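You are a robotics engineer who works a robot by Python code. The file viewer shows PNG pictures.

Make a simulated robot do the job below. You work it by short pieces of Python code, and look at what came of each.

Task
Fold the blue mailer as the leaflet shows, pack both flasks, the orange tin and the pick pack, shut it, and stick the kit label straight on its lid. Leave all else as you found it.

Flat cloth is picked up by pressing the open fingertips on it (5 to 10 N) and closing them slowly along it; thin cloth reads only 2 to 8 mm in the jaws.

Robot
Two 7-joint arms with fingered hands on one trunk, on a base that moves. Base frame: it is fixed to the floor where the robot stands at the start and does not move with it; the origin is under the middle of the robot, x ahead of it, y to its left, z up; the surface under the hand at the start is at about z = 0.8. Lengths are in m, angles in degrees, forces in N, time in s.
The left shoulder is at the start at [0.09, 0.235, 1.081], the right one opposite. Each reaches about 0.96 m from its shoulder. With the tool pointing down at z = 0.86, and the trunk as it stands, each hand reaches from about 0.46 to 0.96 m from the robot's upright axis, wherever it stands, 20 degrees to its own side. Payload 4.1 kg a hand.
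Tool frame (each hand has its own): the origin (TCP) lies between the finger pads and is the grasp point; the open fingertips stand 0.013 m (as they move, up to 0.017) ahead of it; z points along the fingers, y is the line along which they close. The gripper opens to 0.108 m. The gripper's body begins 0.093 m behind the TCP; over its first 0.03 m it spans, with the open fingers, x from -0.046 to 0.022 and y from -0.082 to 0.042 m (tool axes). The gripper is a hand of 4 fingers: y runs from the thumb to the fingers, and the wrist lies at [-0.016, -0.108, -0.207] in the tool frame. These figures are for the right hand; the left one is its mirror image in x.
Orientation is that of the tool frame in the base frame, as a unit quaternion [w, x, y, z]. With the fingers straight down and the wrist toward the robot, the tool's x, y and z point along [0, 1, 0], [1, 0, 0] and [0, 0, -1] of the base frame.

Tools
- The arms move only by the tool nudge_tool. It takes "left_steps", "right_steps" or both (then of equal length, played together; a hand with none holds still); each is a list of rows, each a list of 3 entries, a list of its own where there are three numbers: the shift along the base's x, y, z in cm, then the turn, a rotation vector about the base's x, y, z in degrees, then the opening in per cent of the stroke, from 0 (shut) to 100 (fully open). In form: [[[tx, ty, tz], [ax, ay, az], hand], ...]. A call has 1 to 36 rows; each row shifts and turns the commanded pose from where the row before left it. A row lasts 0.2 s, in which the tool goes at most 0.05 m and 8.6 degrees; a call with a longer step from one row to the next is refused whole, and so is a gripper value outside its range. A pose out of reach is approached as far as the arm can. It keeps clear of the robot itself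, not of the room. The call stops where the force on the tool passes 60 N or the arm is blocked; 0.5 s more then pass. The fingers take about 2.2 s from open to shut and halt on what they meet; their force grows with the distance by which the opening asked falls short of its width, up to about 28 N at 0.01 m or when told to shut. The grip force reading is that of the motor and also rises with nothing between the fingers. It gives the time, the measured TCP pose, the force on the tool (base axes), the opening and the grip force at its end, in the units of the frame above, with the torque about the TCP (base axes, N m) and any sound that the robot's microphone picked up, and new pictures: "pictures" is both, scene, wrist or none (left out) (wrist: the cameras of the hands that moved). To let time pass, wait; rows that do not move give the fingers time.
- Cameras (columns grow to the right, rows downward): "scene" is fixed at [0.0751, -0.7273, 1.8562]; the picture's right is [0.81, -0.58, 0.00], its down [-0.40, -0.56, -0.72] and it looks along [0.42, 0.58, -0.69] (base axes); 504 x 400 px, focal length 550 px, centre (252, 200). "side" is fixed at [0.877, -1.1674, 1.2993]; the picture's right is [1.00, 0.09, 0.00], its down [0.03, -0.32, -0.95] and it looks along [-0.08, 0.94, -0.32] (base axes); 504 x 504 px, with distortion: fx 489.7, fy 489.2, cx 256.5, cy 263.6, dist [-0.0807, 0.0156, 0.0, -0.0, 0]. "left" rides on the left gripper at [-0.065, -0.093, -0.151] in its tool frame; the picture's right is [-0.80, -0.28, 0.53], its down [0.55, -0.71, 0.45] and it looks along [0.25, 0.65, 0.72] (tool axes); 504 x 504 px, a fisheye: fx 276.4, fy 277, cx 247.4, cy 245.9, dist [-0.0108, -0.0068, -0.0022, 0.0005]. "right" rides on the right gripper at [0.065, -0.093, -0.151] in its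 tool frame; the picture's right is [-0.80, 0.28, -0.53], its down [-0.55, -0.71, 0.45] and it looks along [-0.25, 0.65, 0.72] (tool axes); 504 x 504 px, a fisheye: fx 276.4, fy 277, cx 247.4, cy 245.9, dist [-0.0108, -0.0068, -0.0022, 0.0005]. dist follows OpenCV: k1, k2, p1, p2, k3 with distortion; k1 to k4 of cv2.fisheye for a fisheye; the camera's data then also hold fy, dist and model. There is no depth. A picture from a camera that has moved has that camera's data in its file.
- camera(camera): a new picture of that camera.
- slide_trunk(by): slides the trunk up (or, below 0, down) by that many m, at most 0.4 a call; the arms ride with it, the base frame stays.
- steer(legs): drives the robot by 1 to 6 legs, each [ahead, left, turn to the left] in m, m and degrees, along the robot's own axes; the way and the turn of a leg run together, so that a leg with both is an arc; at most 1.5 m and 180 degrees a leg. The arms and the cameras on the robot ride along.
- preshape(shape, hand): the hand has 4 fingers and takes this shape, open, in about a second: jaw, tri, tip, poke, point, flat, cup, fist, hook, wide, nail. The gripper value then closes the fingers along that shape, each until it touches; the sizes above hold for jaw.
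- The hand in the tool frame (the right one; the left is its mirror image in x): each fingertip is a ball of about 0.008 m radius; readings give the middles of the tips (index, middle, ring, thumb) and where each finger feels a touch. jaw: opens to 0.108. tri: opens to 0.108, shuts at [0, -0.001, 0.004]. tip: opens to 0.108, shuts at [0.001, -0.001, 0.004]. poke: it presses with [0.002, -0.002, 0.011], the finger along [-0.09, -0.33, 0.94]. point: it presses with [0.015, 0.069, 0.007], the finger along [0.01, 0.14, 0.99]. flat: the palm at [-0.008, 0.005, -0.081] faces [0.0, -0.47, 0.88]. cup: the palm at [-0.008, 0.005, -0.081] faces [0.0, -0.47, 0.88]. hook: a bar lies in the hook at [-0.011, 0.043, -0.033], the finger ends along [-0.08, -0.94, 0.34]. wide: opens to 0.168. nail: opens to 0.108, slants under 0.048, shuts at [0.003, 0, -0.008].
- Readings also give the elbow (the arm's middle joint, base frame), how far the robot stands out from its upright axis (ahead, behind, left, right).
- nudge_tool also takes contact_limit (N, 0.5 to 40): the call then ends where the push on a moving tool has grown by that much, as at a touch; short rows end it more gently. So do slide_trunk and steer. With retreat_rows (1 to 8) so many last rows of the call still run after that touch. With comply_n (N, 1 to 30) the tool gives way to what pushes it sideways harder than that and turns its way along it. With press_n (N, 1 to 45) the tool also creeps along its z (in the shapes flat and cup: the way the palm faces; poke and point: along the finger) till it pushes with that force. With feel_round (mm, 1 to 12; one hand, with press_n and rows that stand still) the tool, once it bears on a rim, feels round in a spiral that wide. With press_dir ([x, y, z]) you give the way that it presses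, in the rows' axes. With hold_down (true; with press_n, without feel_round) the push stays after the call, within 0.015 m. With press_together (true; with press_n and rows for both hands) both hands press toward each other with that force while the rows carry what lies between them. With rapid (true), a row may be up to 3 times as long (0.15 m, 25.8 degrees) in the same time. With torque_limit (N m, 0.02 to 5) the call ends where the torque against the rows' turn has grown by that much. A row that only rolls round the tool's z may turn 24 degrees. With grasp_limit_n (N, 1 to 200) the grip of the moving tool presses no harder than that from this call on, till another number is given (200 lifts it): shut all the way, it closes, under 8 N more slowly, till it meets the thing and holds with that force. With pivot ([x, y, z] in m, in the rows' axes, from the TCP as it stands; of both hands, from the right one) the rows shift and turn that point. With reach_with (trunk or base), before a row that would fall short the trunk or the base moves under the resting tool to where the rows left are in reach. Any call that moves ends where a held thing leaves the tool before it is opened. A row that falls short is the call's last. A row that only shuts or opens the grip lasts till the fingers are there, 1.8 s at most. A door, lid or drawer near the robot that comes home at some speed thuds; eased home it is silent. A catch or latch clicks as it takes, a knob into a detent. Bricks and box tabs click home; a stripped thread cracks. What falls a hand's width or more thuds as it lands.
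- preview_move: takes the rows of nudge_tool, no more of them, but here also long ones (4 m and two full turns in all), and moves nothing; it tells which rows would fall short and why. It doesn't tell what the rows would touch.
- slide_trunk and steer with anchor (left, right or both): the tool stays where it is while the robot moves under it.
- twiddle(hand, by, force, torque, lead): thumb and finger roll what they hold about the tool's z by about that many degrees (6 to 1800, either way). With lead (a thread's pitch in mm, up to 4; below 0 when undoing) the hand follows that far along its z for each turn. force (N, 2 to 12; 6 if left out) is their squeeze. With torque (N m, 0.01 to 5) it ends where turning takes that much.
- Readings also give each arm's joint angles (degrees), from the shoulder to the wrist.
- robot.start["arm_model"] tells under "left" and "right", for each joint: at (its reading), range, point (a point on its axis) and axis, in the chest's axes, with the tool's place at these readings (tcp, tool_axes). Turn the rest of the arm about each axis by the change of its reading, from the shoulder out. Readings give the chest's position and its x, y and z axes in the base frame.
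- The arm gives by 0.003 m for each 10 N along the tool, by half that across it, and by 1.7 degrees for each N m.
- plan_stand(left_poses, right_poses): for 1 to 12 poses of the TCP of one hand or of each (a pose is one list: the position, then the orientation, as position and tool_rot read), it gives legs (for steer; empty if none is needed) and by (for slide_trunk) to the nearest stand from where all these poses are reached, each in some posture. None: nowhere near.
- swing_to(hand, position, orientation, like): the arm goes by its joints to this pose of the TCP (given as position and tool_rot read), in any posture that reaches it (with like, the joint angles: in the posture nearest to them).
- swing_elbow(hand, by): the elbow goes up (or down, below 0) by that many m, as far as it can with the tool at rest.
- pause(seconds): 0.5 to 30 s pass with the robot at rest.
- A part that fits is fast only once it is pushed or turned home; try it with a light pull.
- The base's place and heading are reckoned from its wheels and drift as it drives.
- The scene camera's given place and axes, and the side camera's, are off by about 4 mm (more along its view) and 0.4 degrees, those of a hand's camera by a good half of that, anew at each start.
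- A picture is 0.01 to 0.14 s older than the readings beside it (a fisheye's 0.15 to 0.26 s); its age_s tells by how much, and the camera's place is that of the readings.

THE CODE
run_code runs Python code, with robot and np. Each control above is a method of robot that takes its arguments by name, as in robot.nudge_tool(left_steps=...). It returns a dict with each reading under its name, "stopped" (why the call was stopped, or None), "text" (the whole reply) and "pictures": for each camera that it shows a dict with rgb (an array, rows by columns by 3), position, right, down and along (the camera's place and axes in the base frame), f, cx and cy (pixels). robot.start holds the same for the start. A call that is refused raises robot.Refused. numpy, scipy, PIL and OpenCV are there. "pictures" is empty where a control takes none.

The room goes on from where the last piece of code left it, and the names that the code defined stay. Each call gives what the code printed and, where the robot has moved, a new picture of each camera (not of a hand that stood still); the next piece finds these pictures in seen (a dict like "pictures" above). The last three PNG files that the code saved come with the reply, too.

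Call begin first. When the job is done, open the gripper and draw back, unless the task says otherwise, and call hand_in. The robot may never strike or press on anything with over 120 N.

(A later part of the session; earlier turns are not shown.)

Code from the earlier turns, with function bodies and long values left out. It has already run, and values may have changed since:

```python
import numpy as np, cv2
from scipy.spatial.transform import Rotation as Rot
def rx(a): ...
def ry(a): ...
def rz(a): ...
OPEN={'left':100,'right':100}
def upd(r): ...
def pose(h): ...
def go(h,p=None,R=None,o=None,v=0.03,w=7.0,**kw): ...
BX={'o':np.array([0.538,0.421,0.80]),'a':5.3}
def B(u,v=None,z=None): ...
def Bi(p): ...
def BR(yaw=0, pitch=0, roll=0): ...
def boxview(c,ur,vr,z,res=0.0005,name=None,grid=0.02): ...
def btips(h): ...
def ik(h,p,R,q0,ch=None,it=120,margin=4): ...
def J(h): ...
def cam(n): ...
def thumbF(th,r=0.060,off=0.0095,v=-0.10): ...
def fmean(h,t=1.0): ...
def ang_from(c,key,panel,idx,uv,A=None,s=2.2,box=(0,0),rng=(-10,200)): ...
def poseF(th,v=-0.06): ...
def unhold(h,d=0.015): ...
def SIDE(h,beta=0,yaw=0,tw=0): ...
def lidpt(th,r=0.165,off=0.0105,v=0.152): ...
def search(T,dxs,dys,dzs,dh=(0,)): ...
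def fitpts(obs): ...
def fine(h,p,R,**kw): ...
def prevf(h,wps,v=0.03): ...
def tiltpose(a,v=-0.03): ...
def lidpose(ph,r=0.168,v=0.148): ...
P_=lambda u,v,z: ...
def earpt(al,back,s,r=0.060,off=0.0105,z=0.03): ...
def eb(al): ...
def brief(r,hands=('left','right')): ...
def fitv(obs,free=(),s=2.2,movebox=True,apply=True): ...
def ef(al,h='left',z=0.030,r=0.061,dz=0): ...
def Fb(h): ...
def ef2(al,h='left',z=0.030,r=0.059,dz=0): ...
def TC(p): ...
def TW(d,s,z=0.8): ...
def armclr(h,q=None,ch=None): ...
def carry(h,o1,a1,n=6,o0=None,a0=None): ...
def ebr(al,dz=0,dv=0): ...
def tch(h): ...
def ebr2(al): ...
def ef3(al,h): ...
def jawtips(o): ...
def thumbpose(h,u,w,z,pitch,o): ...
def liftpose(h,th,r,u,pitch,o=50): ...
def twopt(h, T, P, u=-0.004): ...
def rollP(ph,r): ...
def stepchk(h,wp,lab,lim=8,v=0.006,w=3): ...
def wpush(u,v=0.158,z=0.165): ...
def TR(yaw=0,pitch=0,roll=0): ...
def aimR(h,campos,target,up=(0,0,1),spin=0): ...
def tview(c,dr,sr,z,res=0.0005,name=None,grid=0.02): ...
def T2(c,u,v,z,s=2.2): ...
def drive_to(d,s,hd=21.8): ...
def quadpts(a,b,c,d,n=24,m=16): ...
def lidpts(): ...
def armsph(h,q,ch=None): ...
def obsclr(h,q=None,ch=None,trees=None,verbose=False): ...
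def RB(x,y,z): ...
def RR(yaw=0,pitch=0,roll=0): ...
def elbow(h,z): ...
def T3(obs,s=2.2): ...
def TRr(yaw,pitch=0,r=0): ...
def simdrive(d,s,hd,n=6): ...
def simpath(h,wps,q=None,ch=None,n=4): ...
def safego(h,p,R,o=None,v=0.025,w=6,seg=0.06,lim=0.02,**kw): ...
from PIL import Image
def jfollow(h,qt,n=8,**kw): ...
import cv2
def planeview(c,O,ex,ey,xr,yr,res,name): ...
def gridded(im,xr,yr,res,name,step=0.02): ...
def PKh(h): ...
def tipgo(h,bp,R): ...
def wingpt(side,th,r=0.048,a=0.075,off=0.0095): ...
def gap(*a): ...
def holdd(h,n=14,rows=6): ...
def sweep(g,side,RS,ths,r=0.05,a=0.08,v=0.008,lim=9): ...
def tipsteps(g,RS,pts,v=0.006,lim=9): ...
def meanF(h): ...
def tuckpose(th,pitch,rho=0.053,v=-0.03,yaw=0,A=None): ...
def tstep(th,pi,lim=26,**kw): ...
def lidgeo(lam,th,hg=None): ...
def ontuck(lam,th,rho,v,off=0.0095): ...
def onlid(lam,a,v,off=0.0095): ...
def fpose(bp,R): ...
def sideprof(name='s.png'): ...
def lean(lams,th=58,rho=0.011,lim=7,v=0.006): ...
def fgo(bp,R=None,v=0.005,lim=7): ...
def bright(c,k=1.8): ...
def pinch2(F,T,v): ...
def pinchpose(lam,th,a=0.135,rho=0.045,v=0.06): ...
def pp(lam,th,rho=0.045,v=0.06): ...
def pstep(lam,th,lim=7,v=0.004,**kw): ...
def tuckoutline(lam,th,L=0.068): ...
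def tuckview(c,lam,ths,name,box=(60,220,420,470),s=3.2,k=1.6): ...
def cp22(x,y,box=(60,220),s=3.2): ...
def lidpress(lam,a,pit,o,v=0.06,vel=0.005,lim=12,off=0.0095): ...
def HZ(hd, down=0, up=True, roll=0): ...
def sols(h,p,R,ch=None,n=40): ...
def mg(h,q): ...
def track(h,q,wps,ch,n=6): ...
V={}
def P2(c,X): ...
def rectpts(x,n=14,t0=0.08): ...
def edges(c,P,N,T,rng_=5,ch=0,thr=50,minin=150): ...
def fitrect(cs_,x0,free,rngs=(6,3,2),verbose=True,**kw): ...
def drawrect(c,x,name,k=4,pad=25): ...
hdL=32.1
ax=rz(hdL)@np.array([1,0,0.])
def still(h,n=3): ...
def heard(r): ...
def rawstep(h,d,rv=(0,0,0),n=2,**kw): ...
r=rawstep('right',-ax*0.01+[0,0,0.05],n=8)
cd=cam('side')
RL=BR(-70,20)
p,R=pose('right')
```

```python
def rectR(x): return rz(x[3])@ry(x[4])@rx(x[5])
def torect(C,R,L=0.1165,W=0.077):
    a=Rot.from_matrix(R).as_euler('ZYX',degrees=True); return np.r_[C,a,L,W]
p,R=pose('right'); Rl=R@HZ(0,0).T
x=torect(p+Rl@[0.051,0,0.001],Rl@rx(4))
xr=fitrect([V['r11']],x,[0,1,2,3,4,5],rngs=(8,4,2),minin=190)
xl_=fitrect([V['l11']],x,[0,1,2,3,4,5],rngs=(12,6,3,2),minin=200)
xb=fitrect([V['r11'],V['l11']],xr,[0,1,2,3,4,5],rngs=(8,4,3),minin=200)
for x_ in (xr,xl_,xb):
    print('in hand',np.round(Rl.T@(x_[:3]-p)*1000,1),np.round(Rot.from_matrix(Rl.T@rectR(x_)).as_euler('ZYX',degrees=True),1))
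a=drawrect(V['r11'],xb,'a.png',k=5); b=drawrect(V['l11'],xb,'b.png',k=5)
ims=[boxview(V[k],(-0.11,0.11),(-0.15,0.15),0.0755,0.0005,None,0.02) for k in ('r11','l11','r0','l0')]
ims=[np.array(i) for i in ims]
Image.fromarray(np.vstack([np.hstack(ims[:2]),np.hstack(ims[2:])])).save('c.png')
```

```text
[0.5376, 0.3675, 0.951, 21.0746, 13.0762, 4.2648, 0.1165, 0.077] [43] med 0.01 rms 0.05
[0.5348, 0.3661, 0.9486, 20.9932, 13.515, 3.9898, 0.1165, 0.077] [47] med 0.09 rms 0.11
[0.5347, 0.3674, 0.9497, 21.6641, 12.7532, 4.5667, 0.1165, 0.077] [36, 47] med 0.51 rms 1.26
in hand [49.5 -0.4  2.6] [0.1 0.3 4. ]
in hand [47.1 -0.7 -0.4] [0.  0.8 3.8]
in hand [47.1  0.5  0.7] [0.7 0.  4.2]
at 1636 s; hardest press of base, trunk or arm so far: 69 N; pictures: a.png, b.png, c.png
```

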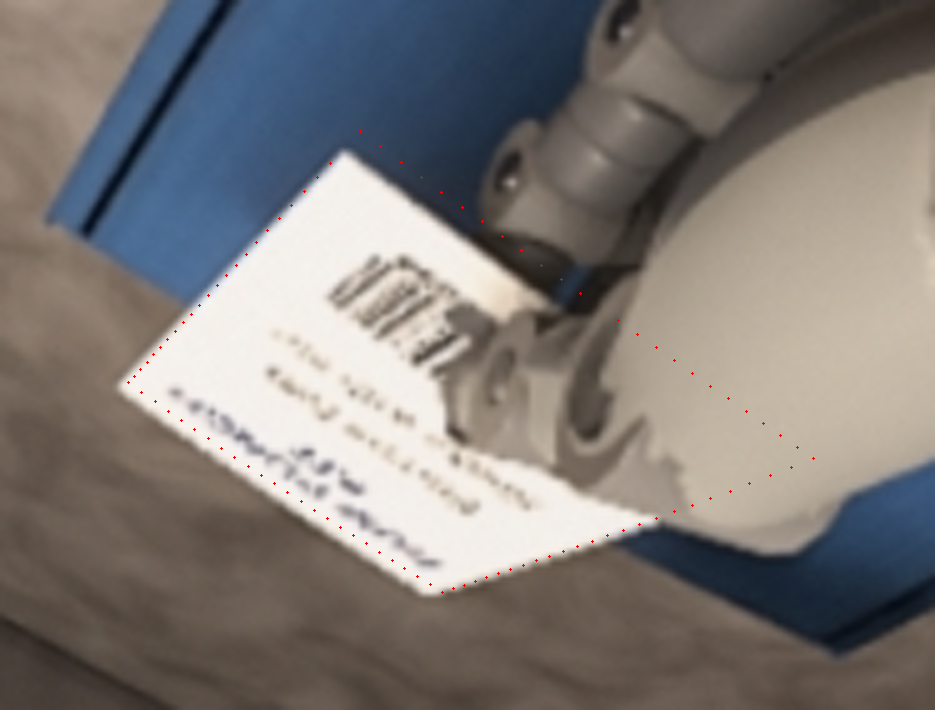

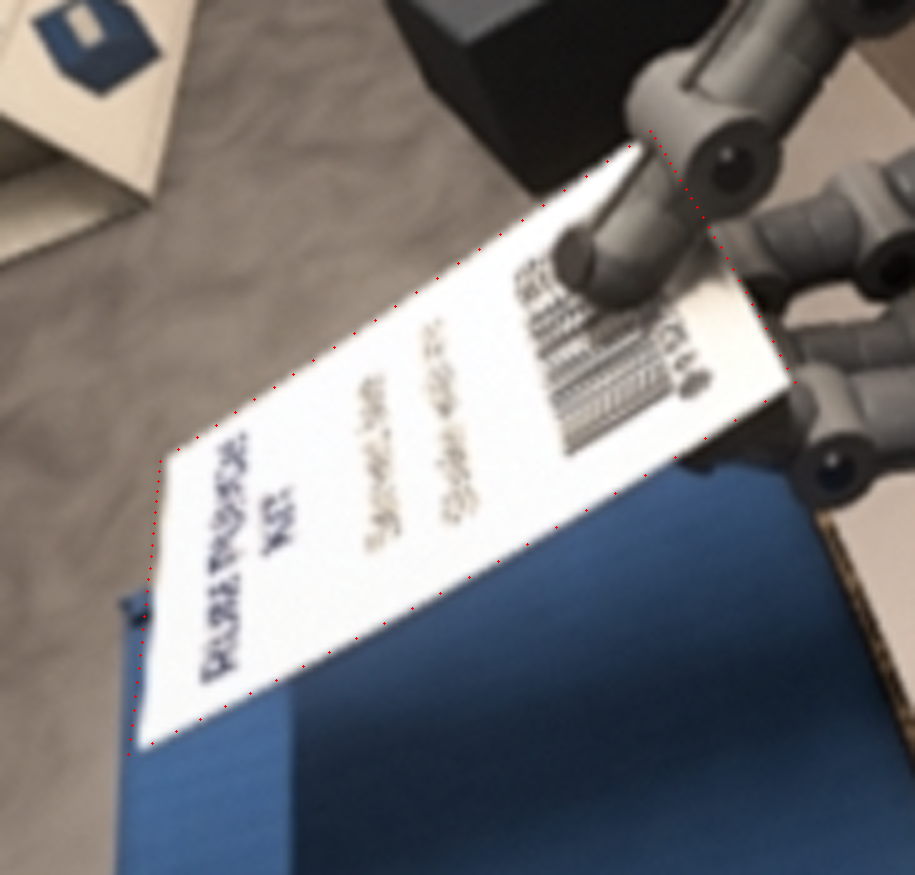

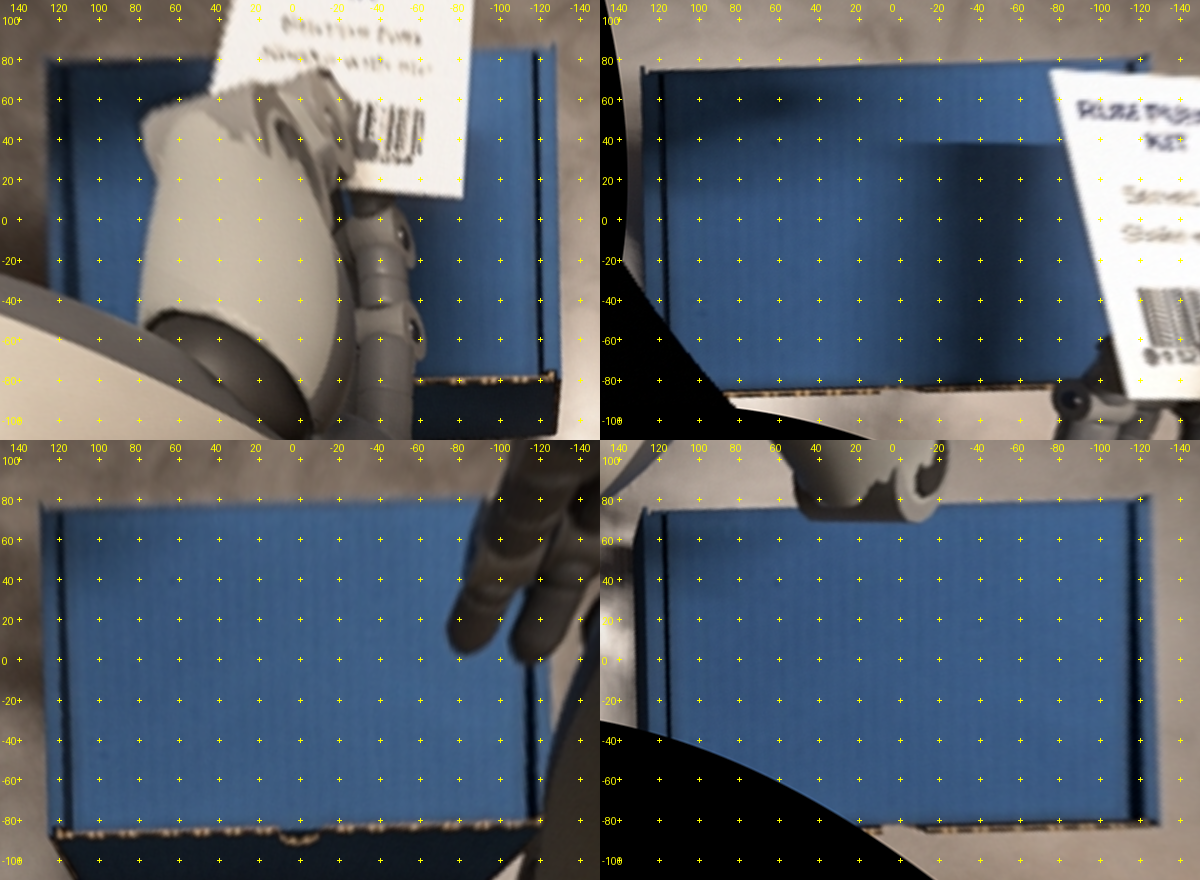

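```python
BX['o']=B(-0.003,-0.0008,0); BX['a']=BX['a']+1.25; print(BX)
LH={'c':np.array([0.0475,-0.0005,0.0005]),'R':ry(0.5)@rx(3.9)}
def labpose(tilt,clear,du=0,dv=0,dh=0,dr=0):
    Rlab=rz(BX['a']+dh)@ry(tilt)@rx(dr); C=B(0.0583+du,-0.0197+dv,0.0765+clear)-Rlab@[0.0583,0,0]
    Rl=Rlab@LH['R'].T; return C-Rl@LH['c'],Rl@HZ(0,0)
def labnow():
    p,R=pose('right'); Rl=R@HZ(0,0).T; return torect(p+Rl@LH['c'],Rl@LH['R'])
def labrep(x):
    R=rectR(x); far=x[:3]+R@[x[6]/2,0,0]
    print('far edge (mm)',np.round(Bi(far)*1000,1),'centre',np.round(Bi(x[:3])*1000,1),'hd',round(x[3]-BX['a'],2),'tilt',round(x[4],1),'roll',round(x[5],1))
p,R=labpose(17,0.012)
go('right',p,R,None,v=0.008,w=2,contact_limit=3,ok=True)
upd(robot.pause(seconds=1)); print(tch('right'))
V['r12']=cam('right'); V['l12']=cam('left')
x=labnow(); labrep(x)
xr=fitrect([V['r12']],x,[0,1,2,3,4,5],rngs=(8,4,2),minin=190); labrep(xr)
xl_=fitrect([V['l12']],x,[0,1,2,3,4,5],rngs=(10,6,3,2),minin=200); labrep(xl_)
ims=[np.array(boxview(V[k],(-0.11,0.11),(-0.15,0.15),z,0.0005,None,0.02)) for k,z in (('r12',0.078),('l12',0.0755))]
Image.fromarray(np.hstack(ims)).save('c.png')
Image.fromarray(V['l12']['rgb'][150:,250:]).resize((1016,1416),Image.LANCZOS).save('l.png')
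cd=cam('side'); Image.fromarray(cd['rgb'][175:265,125:245]).resize((1200,900),Image.LANCZOS).save('b.png')
```

```text
{'o': array([0.5258266 , 0.42504872, 0.8       ]), 'a': np.float64(22.277893900794165)}
t=1639.2 | r box=[-42.3, -20.3, 122.5] F=[0.2, -0.4, -0.6] op=0.0000 g=10.0
    right_touch: [[0.0089, 0.0005, 0.0045], [-0.0102, -0.0017, 0.0033], [-0.0277, -0.0035, 0.0012], [0.0019, -0.001, 0.0029]]
    hardest press of base, trunk or arm so far: 69 N
    stops so far: 1
[[0.0099, -0.0009, 0.004], [-0.0102, -0.0017, 0.003], [-0.0274, -0.0026, 0.001], [0.0002, -0.0004, 0.0029]]
far edge (mm) [ 58.7 -20.9  92.2] centre [  3.  -21.  109.3] hd 0.1 tilt 17.1 roll -0.0
[0.5368, 0.4076, 0.909, 22.4426, 17.0672, 0.152, 0.1165, 0.077] [44] med 0.01 rms 0.07
far edge (mm) [ 59.3 -20.1  91.9] centre [  3.6 -20.3 109. ] hd 0.16 tilt 17.1 roll 0.2
[0.5349, 0.4067, 0.9059, 22.7285, 17.3488, -0.3757, 0.1165, 0.077] [47] med 0.07 rms 0.1
far edge (mm) [ 57.1 -20.   88.5] centre [  1.5 -20.4 105.9] hd 0.45 tilt 17.3 roll -0.4
at 1640 s; hardest press of base, trunk or arm so far: 69 N; pictures: scene, right, side, c.png, l.png, b.png
```

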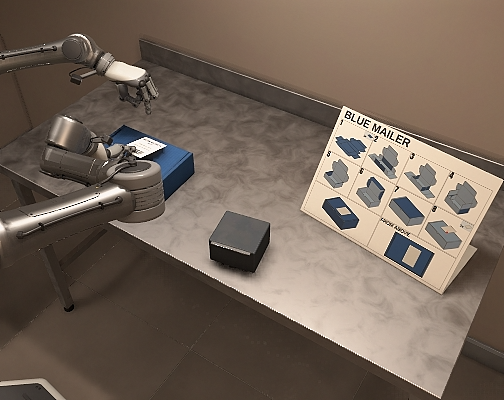

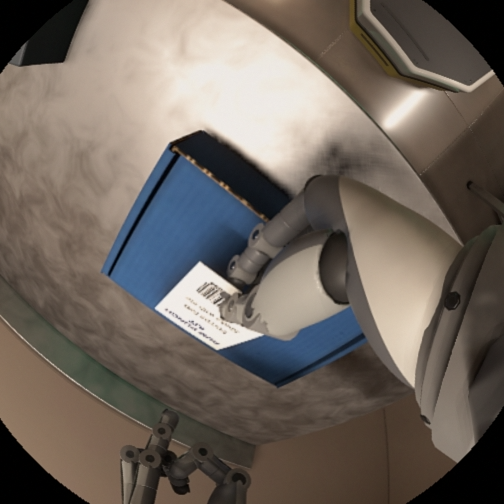

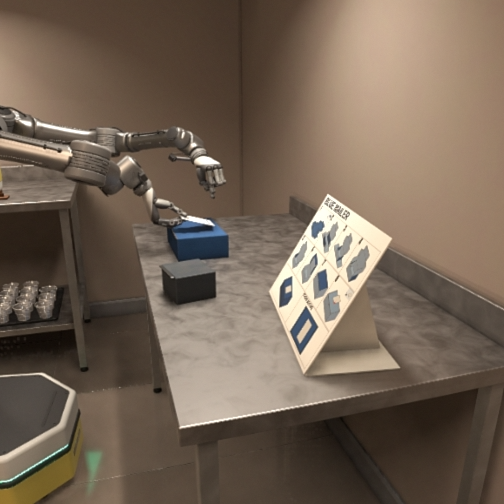

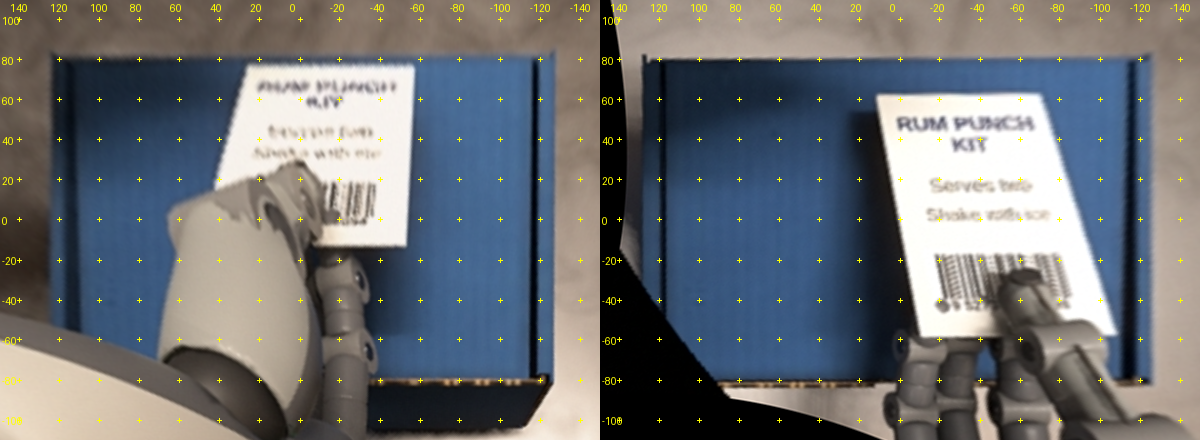

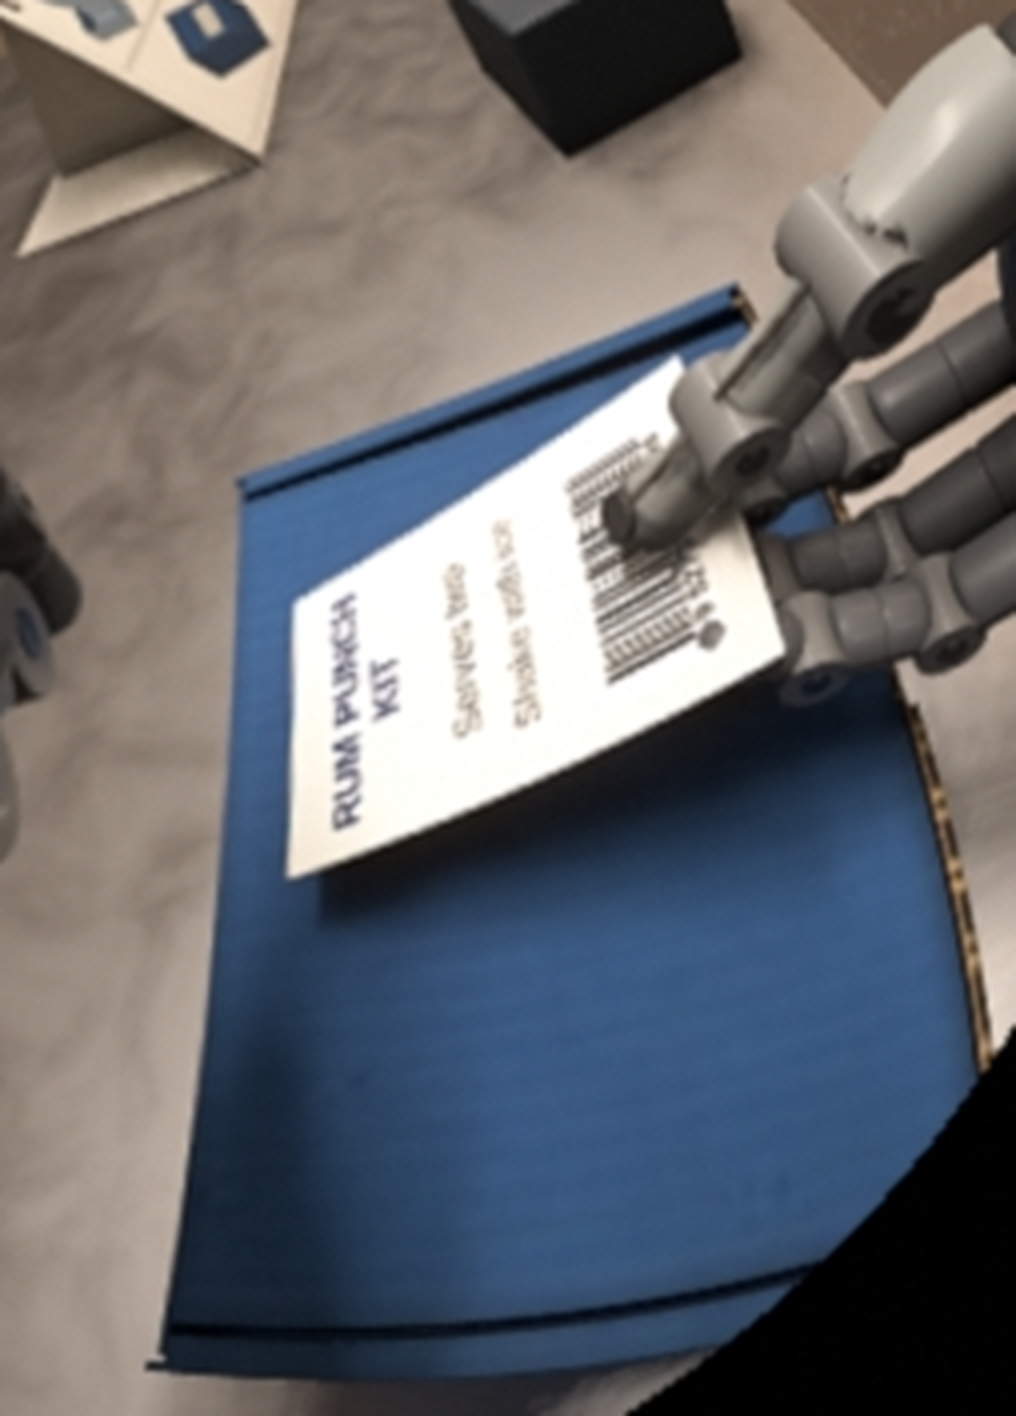

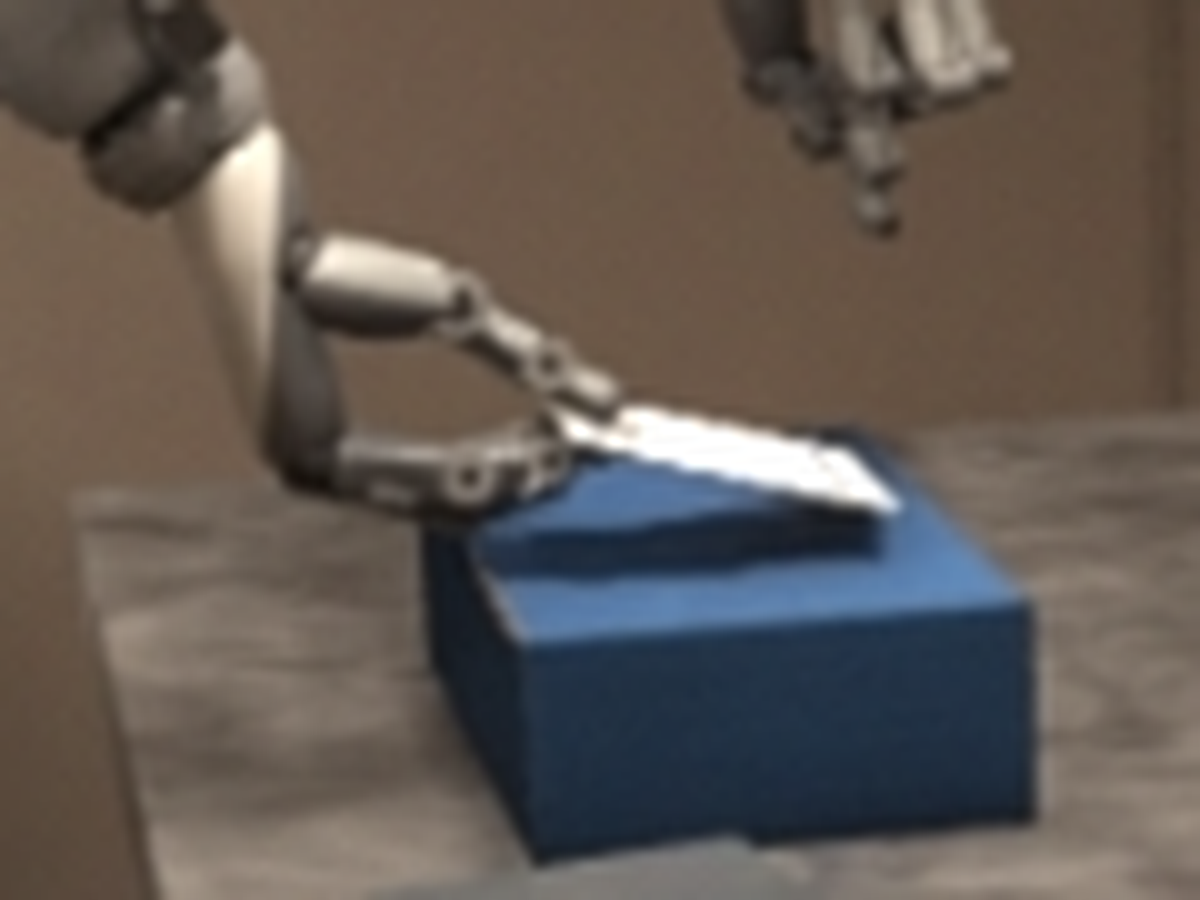

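```python
H=cv2.getPerspectiveTransform(np.float32([(603,790),(838,918),(762,1066),(533,930)]),np.float32([(82,126.5),(82,-126.5),(-83,-126.5),(-83,126.5)]))
q=cv2.perspectiveTransform(np.float32([[(692,868),(760,906),(709,1007),(641,968)]]),H)[0]; print(np.round(q,1),q.mean(0))
r=rawstep('right',[0,0,-0.008],n=5,contact_limit=1.5); print(r['stopped'],r['right_mean force'])
upd(robot.pause(seconds=0.6))
def labmeas(tag,zr=0.078):
    V['r'+tag]=cam('right'); V['l'+tag]=cam('left')
    x=labnow(); labrep(x)
    xr=fitrect([V['r'+tag]],x,[0,1,2,3,4,5],rngs=(8,4,2),minin=190,verbose=False); labrep(xr)
    xl_=fitrect([V['l'+tag]],x,[0,1,2,3,4,5],rngs=(10,6,3,2),minin=200); labrep(xl_)
    ims=[np.array(boxview(V[k],(-0.10,0.10),(-0.14,0.14),z,0.0004,None,0.02)) for k,z in (('r'+tag,zr),('l'+tag,0.0765))]
    Image.fromarray(np.hstack(ims)).save('c.png')
    cd=cam('side'); Image.fromarray(cd['rgb'][175:265,125:245]).resize((1200,900),Image.LANCZOS).save('b.png')
    Image.fromarray(V['l'+tag]['rgb'][230:430,280:]).resize((1120,1000),Image.LANCZOS).save('l.png')
    return xr,xl_
labmeas('13');
```

```text
[[ 55.5  14.2]
 [ 55.1 -58.7]
 [-59.  -59.1]
 [-59.7  14.6]] [ -2.009571 -22.252514]
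stopped in row 7 (right hand): the force on the tool changed by as much as was asked; the commanded pose now lies on the row's line, as far along as the tool got [0.49, 0.07, 2.17]
far edge (mm) [ 58.7 -21.5  82.8] centre [  3.1 -21.6 100. ] hd 0.08 tilt 17.2 roll -0.1
far edge (mm) [ 59.5 -20.3  82.4] centre [  3.9 -20.5  99.7] hd 0.23 tilt 17.3 roll 0.4
[0.5356, 0.406, 0.8981, 22.7717, 17.6535, 0.1114, 0.1165, 0.077] [47] med 0.07 rms 0.12
far edge (mm) [ 57.3 -20.9  80.4] centre [  1.8 -21.4  98.1] hd 0.49 tilt 17.7 roll 0.1
at 1643 s; hardest press of base, trunk or arm so far: 69 N; pictures: scene, right, side, c.png, b.png, l.png
```

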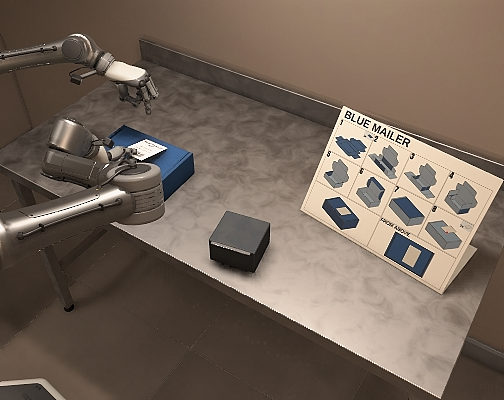

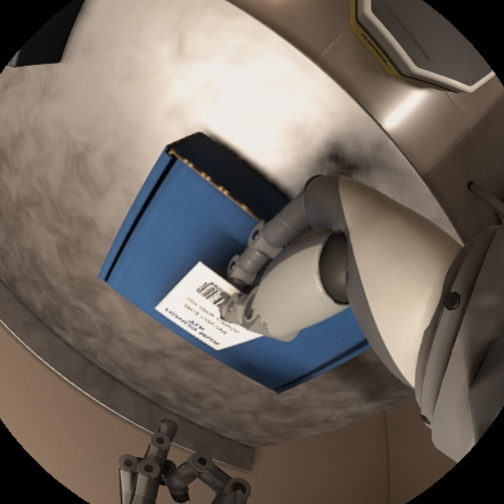

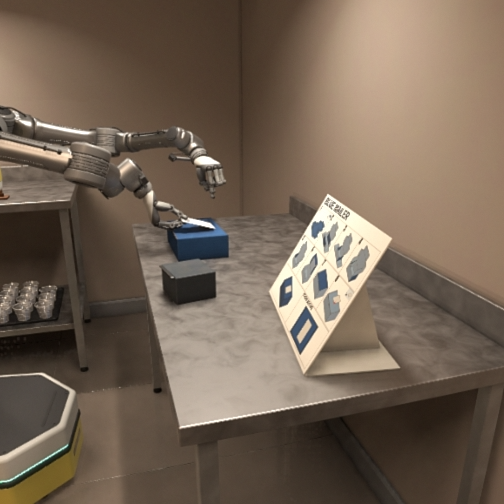

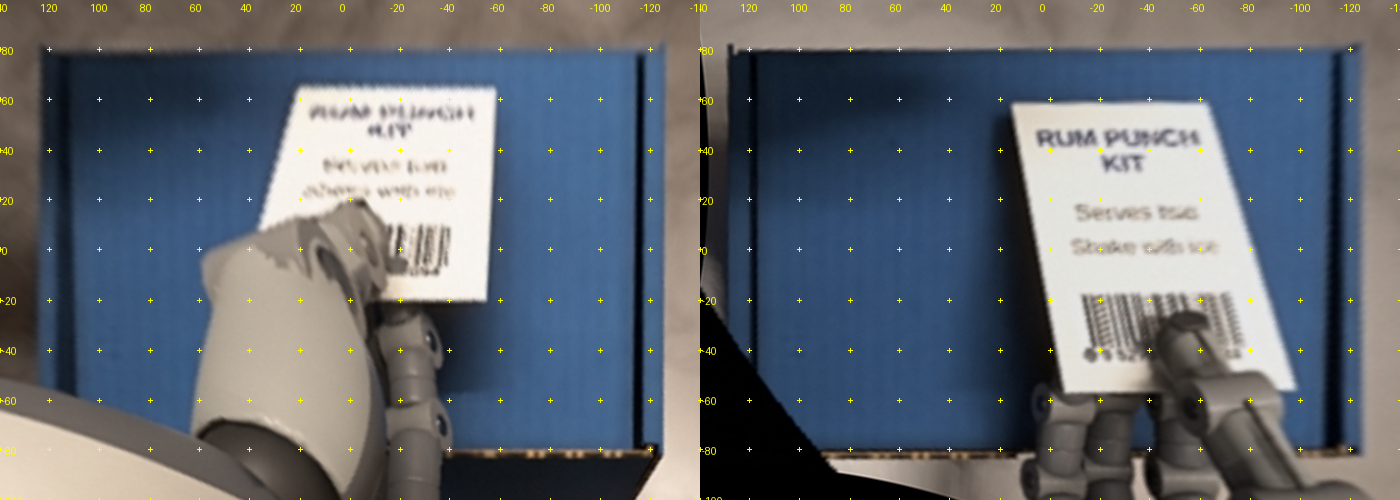

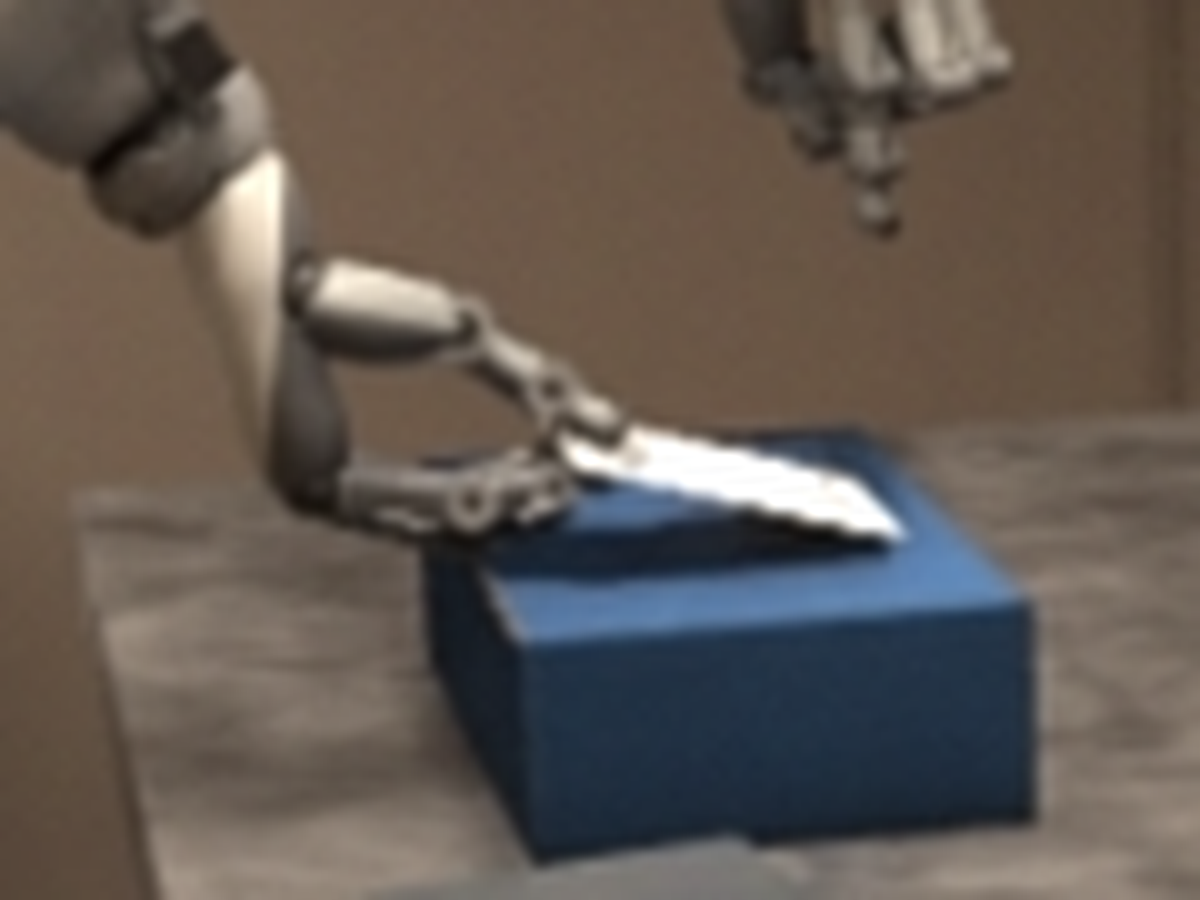

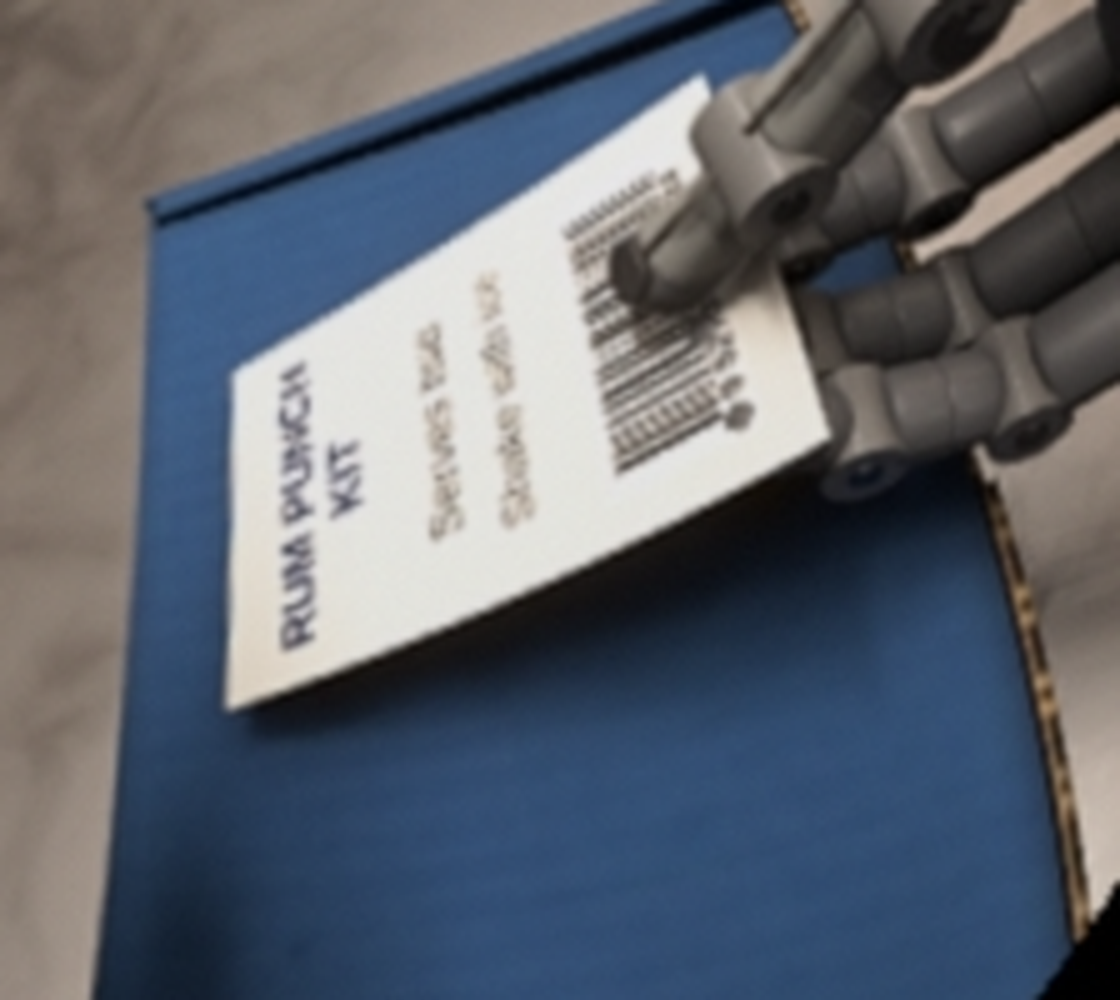

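```python
r=upd(robot.pause(seconds=1.5)); print(r['text'])
print(btips('right'))
```

```text
time: 1644.1
left_position: [0.5832, 0.4524, 0.9851]
left_tool_rot: [0.165, 0.922, 0.345, 0.061]
left_contact_force: [0.4, -0.1, 0.0]
left_mean force: [0.04, 0.06, 0.04]
left_torque: [-0.03, -0.01, 0.03]
left_opening: 0.0004
left_grip_force: 0.1
left_shape: poke
left_fingertips: [[-0.0024, 0.0006, 0.0034], [0.0089, -0.0038, -0.0506], [0.0267, -0.007, -0.0593], [-0.0057, -0.003, -0.0437]]
left_joint angles: [66.6, 40.2, -53.0, 72.8, 100.7, -44.7, -32.5]
left_elbow: [0.1424, 0.6636, 1.1433]
right_position: [0.4945, 0.3893, 0.9132]
right_tool_rot: [-0.484, 0.682, -0.424, 0.349]
right_contact_force: [-0.3, -0.1, 2.2]
right_mean force: [-0.05, 0.45, 1.16]
right_torque: [0.01, 0.02, -0.03]
right_opening: 0.0
right_grip_force: 10.2
right_shape: jaw
right_fingertips: [[0.0077, 0.0046, 0.0044], [-0.0093, 0.0035, 0.0033], [-0.0267, 0.003, 0.0013], [0.0008, -0.0083, 0.0032]]
right_touch: [[0.0097, -0.0005, 0.0041], [-0.0087, -0.0015, 0.0028], [-0.0267, -0.0033, 0.0008], [0.0006, -0.0021, 0.0029]]
right_joint angles: [74.9, 25.4, -90.2, 100.3, 36.0, -75.4, -87.6]
right_elbow: [0.3399, 0.0116, 1.1426]
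trunk travel left (down, up): [-0.723, 0.217]
robot x, y, heading: [-0.1776, 0.1737, 14.0]
stands out: [0.857, 0.289, 0.476, 0.35]
chest position: [-0.1732, 0.179, 1.2149]
chest axes: [[0.9696, 0.2447, -0.0051], [-0.2448, 0.9696, -0.0008], [0.0047, 0.002, 1.0]]
hardest press of base, trunk or arm so far: 69 N
stops so far: 1
[[-39.5 -29.2 108. ]
 [-40.6 -12.2 108.3]
 [-42.7   5.2 108.2]
 [-37.1 -21.4 120.3]]
at 1644 s; hardest press of base, trunk or arm so far: 69 N; pictures: scene, side
```

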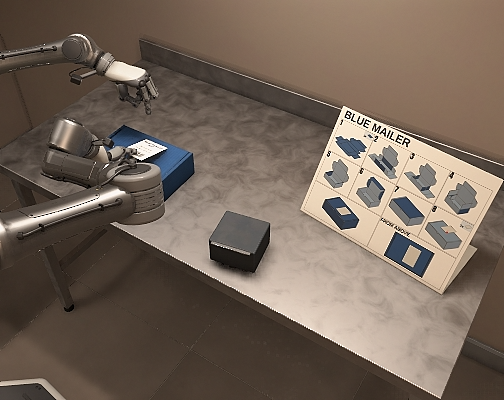

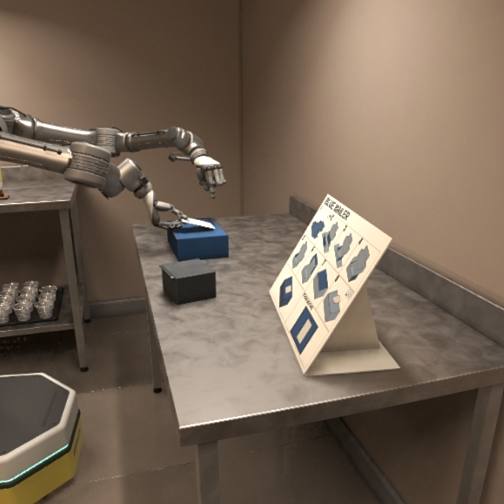

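```python
x=labnow(); far=x[:3]+rectR(x)@[0.0583,0,0]; p,R=pose('right')
bv=rz(BX['a'])@np.array([0,1.,0]); bu=rz(BX['a'])@np.array([1.,0,0])
rows=[[[0,0,0.01],(bv*4/8).tolist(),0]]*8+[[[0,0,0],[0,0,0],0]]*5
r=upd(robot.nudge_tool(right_steps=rows,pivot=(far-p).tolist())); print(r['stopped'],r['right_mean force'],r['right_torque'])
r=upd(robot.pause(seconds=1)); print(r['right_mean force'],tch('right'))
labmeas('14');
```

```text
None [-0.04, 0.1, -0.19] [-0.01, 0.02, -0.01]
[0.11, 0.12, -0.22] [[0.0083, -0.0013, 0.0038], [-0.0089, -0.002, 0.003], [-0.0261, -0.0029, 0.0007], [0.001, -0.002, 0.0024]]
far edge (mm) [ 59.1 -21.4  83.6] centre [  4.7 -21.3 104.4] hd -0.08 tilt 20.9 roll -0.2
far edge (mm) [ 58.2 -21.7  84. ] centre [  3.8 -21.9 104.9] hd 0.13 tilt 21.1 roll -0.8
[0.5371, 0.4057, 0.9026, 22.5491, 21.5717, -1.1881, 0.1165, 0.077] [46] med 0.07 rms 0.09
far edge (mm) [ 57.2 -21.9  81.2] centre [  3.1 -22.2 102.6] hd 0.27 tilt 21.6 roll -1.2
at 1648 s; hardest press of base, trunk or arm so far: 69 N; pictures: scene, right, side, c.png, b.png, l.png
```

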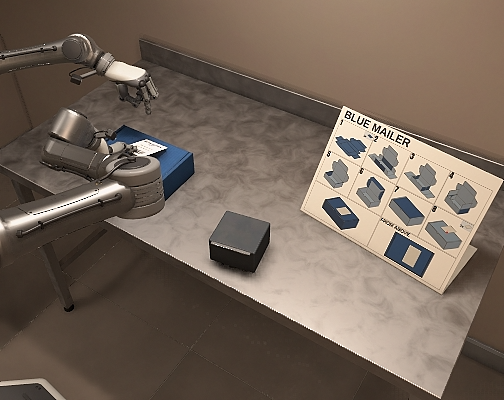

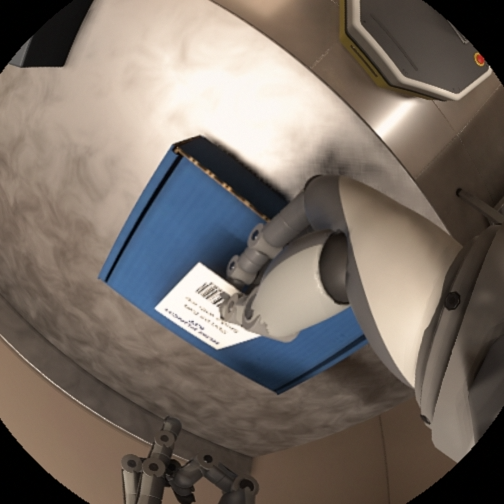

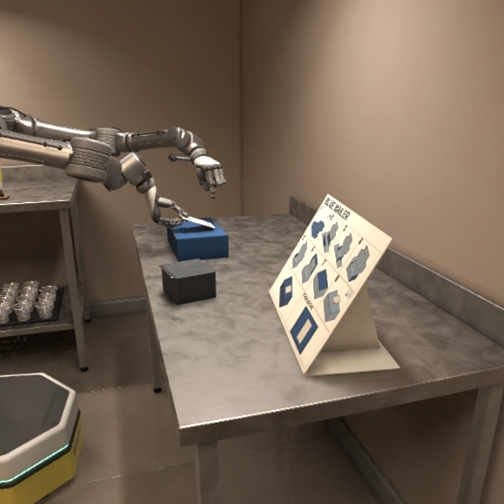

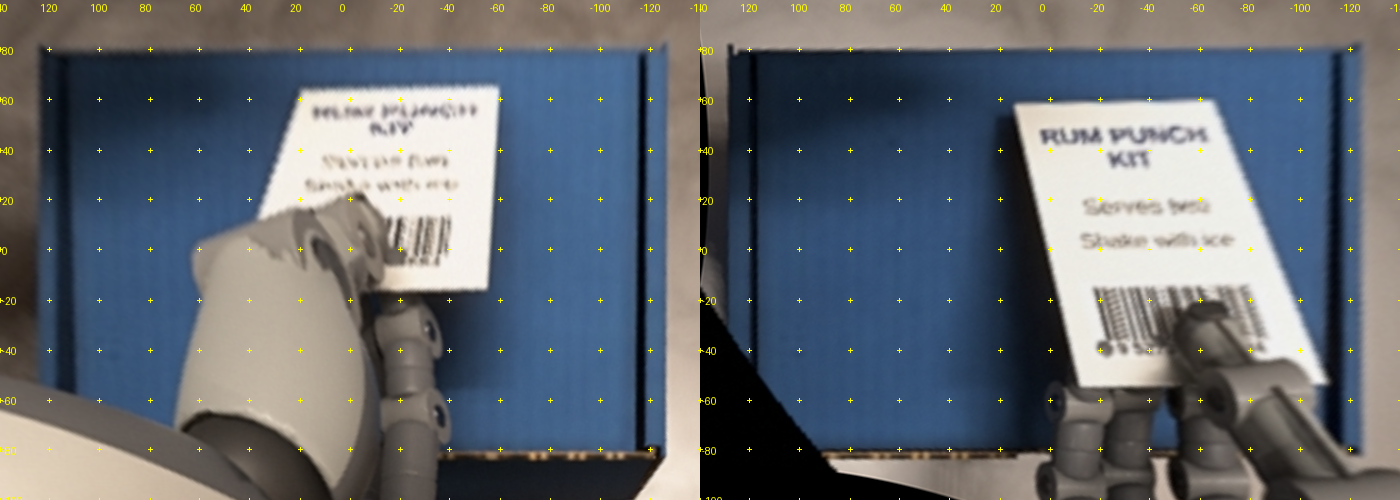

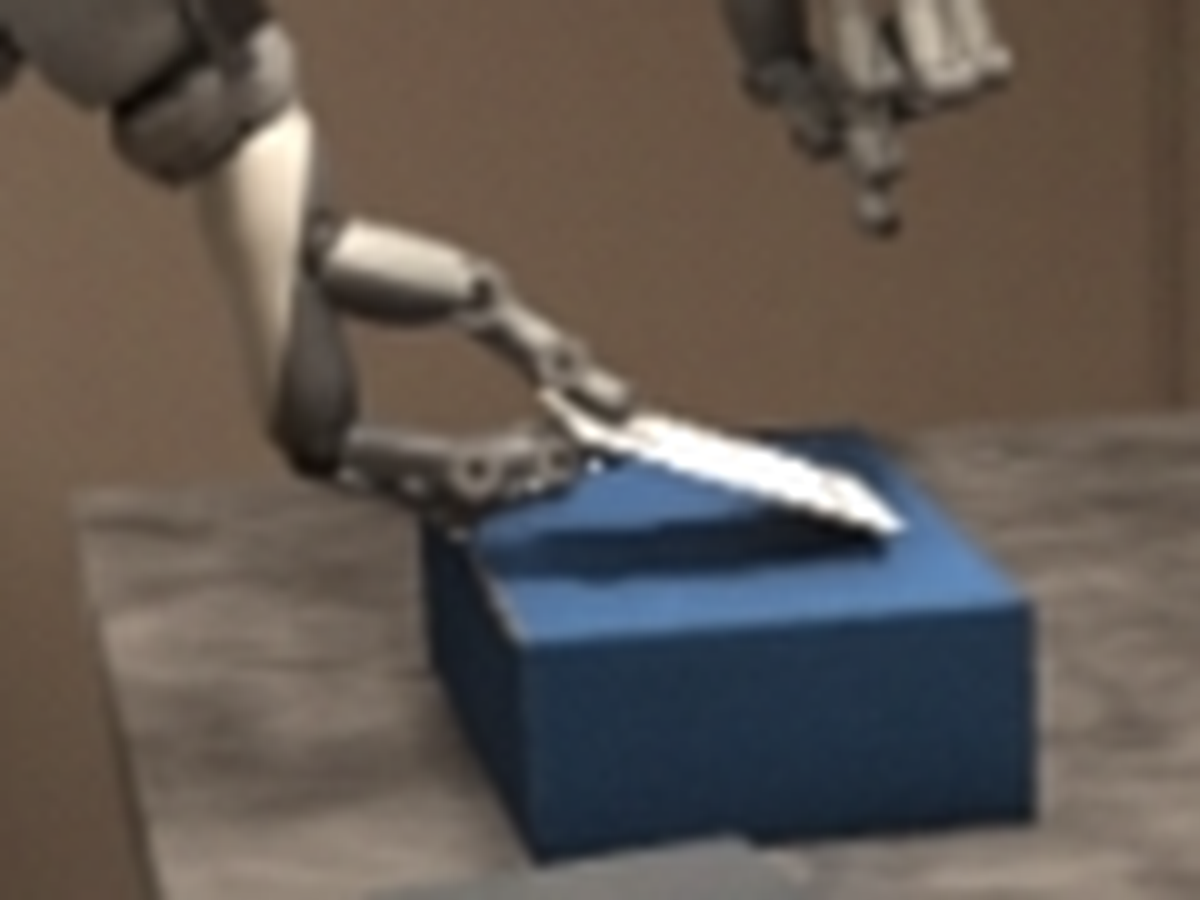

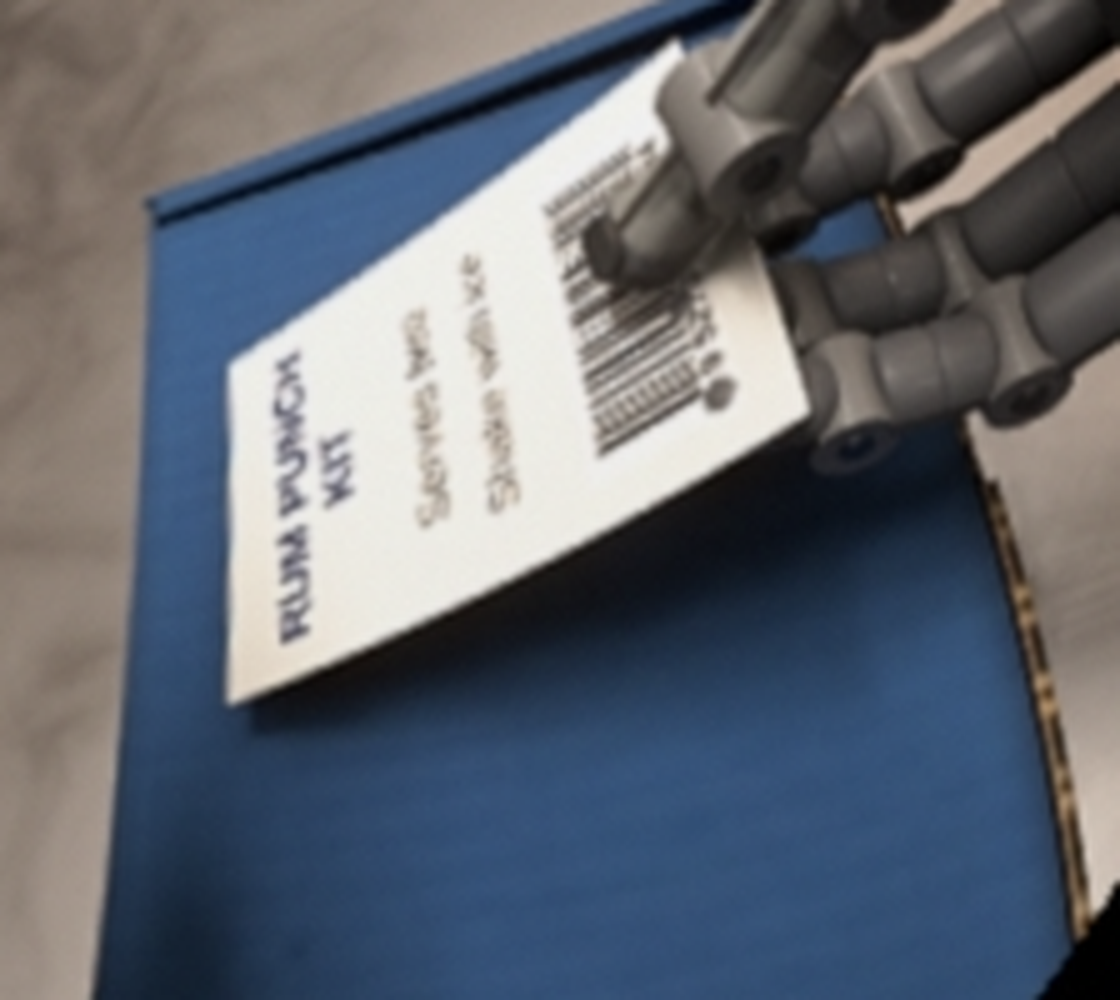

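```python
x=labnow(); far=x[:3]+rectR(x)@[0.0583,0,0]; p,R=pose('right')
axl=rectR(x)[:,0]
d=bu*0.0006+bv*0.0014
rows=[[(d*100/4).tolist(),(axl*0.8/4).tolist(),0]]*4+[[[0,0,0],[0,0,0],0]]*3
r=upd(robot.nudge_tool(right_steps=rows,pivot=(far-p).tolist()))
for k in range(3):
    r=rawstep('right',[0,0,-0.0016],n=2); r=upd(robot.pause(seconds=0.8)); print(r['right_mean force'])
    xr,xl_=labmeas('15')
    if r['right_mean force'][2]>0.5: break
```

```text
[0.05, 0.08, -0.15]
far edge (mm) [ 59.1 -19.8  82.8] centre [  4.8 -19.9 103.8] hd 0.17 tilt 21.2 roll 0.7
far edge (mm) [ 59.4 -18.1  81.4] centre [  5.2 -18.8 102.6] hd 0.72 tilt 21.4 roll 0.6
[0.5367, 0.4082, 0.9014, 23.1318, 21.8155, 0.3125, 0.1165, 0.077] [47] med 0.09 rms 0.11
far edge (mm) [ 57.8 -18.9  79.8] centre [  3.7 -19.7 101.4] hd 0.85 tilt 21.8 roll 0.3
[-0.13, -0.04, -0.01]
far edge (mm) [ 57.8 -20.4  81.4] centre [  3.5 -20.6 102.4] hd 0.17 tilt 21.2 roll 0.7
far edge (mm) [ 57.7 -16.5  79.4] centre [  3.6 -17.6 101.1] hd 1.15 tilt 21.9 roll 0.8
[0.5357, 0.4084, 0.8995, 23.5483, 22.1783, 0.4175, 0.1165, 0.077] [43] med 0.09 rms 0.09
far edge (mm) [ 56.8 -18.   77.5] centre [  2.8 -19.2  99.5] hd 1.27 tilt 22.2 roll 0.4
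[0.14, 0.0, 0.07]
far edge (mm) [ 59.1 -20.1  79.9] centre [  4.8 -20.2 100.9] hd 0.17 tilt 21.2 roll 0.7
far edge (mm) [ 59.1 -18.6  77.2] centre [  5.  -19.5  98.9] hd 0.9 tilt 21.9 roll 0.8
[0.5363, 0.4083, 0.8976, 23.3875, 22.2231, 0.5631, 0.1165, 0.077] [47] med 0.09 rms 0.11
far edge (mm) [ 57.3 -18.4  75.6] centre [  3.4 -19.4  97.6] hd 1.11 tilt 22.2 roll 0.6
at 1657 s; hardest press of base, trunk or arm so far: 69 N; pictures: scene, right, side, c.png, b.png, l.png
```

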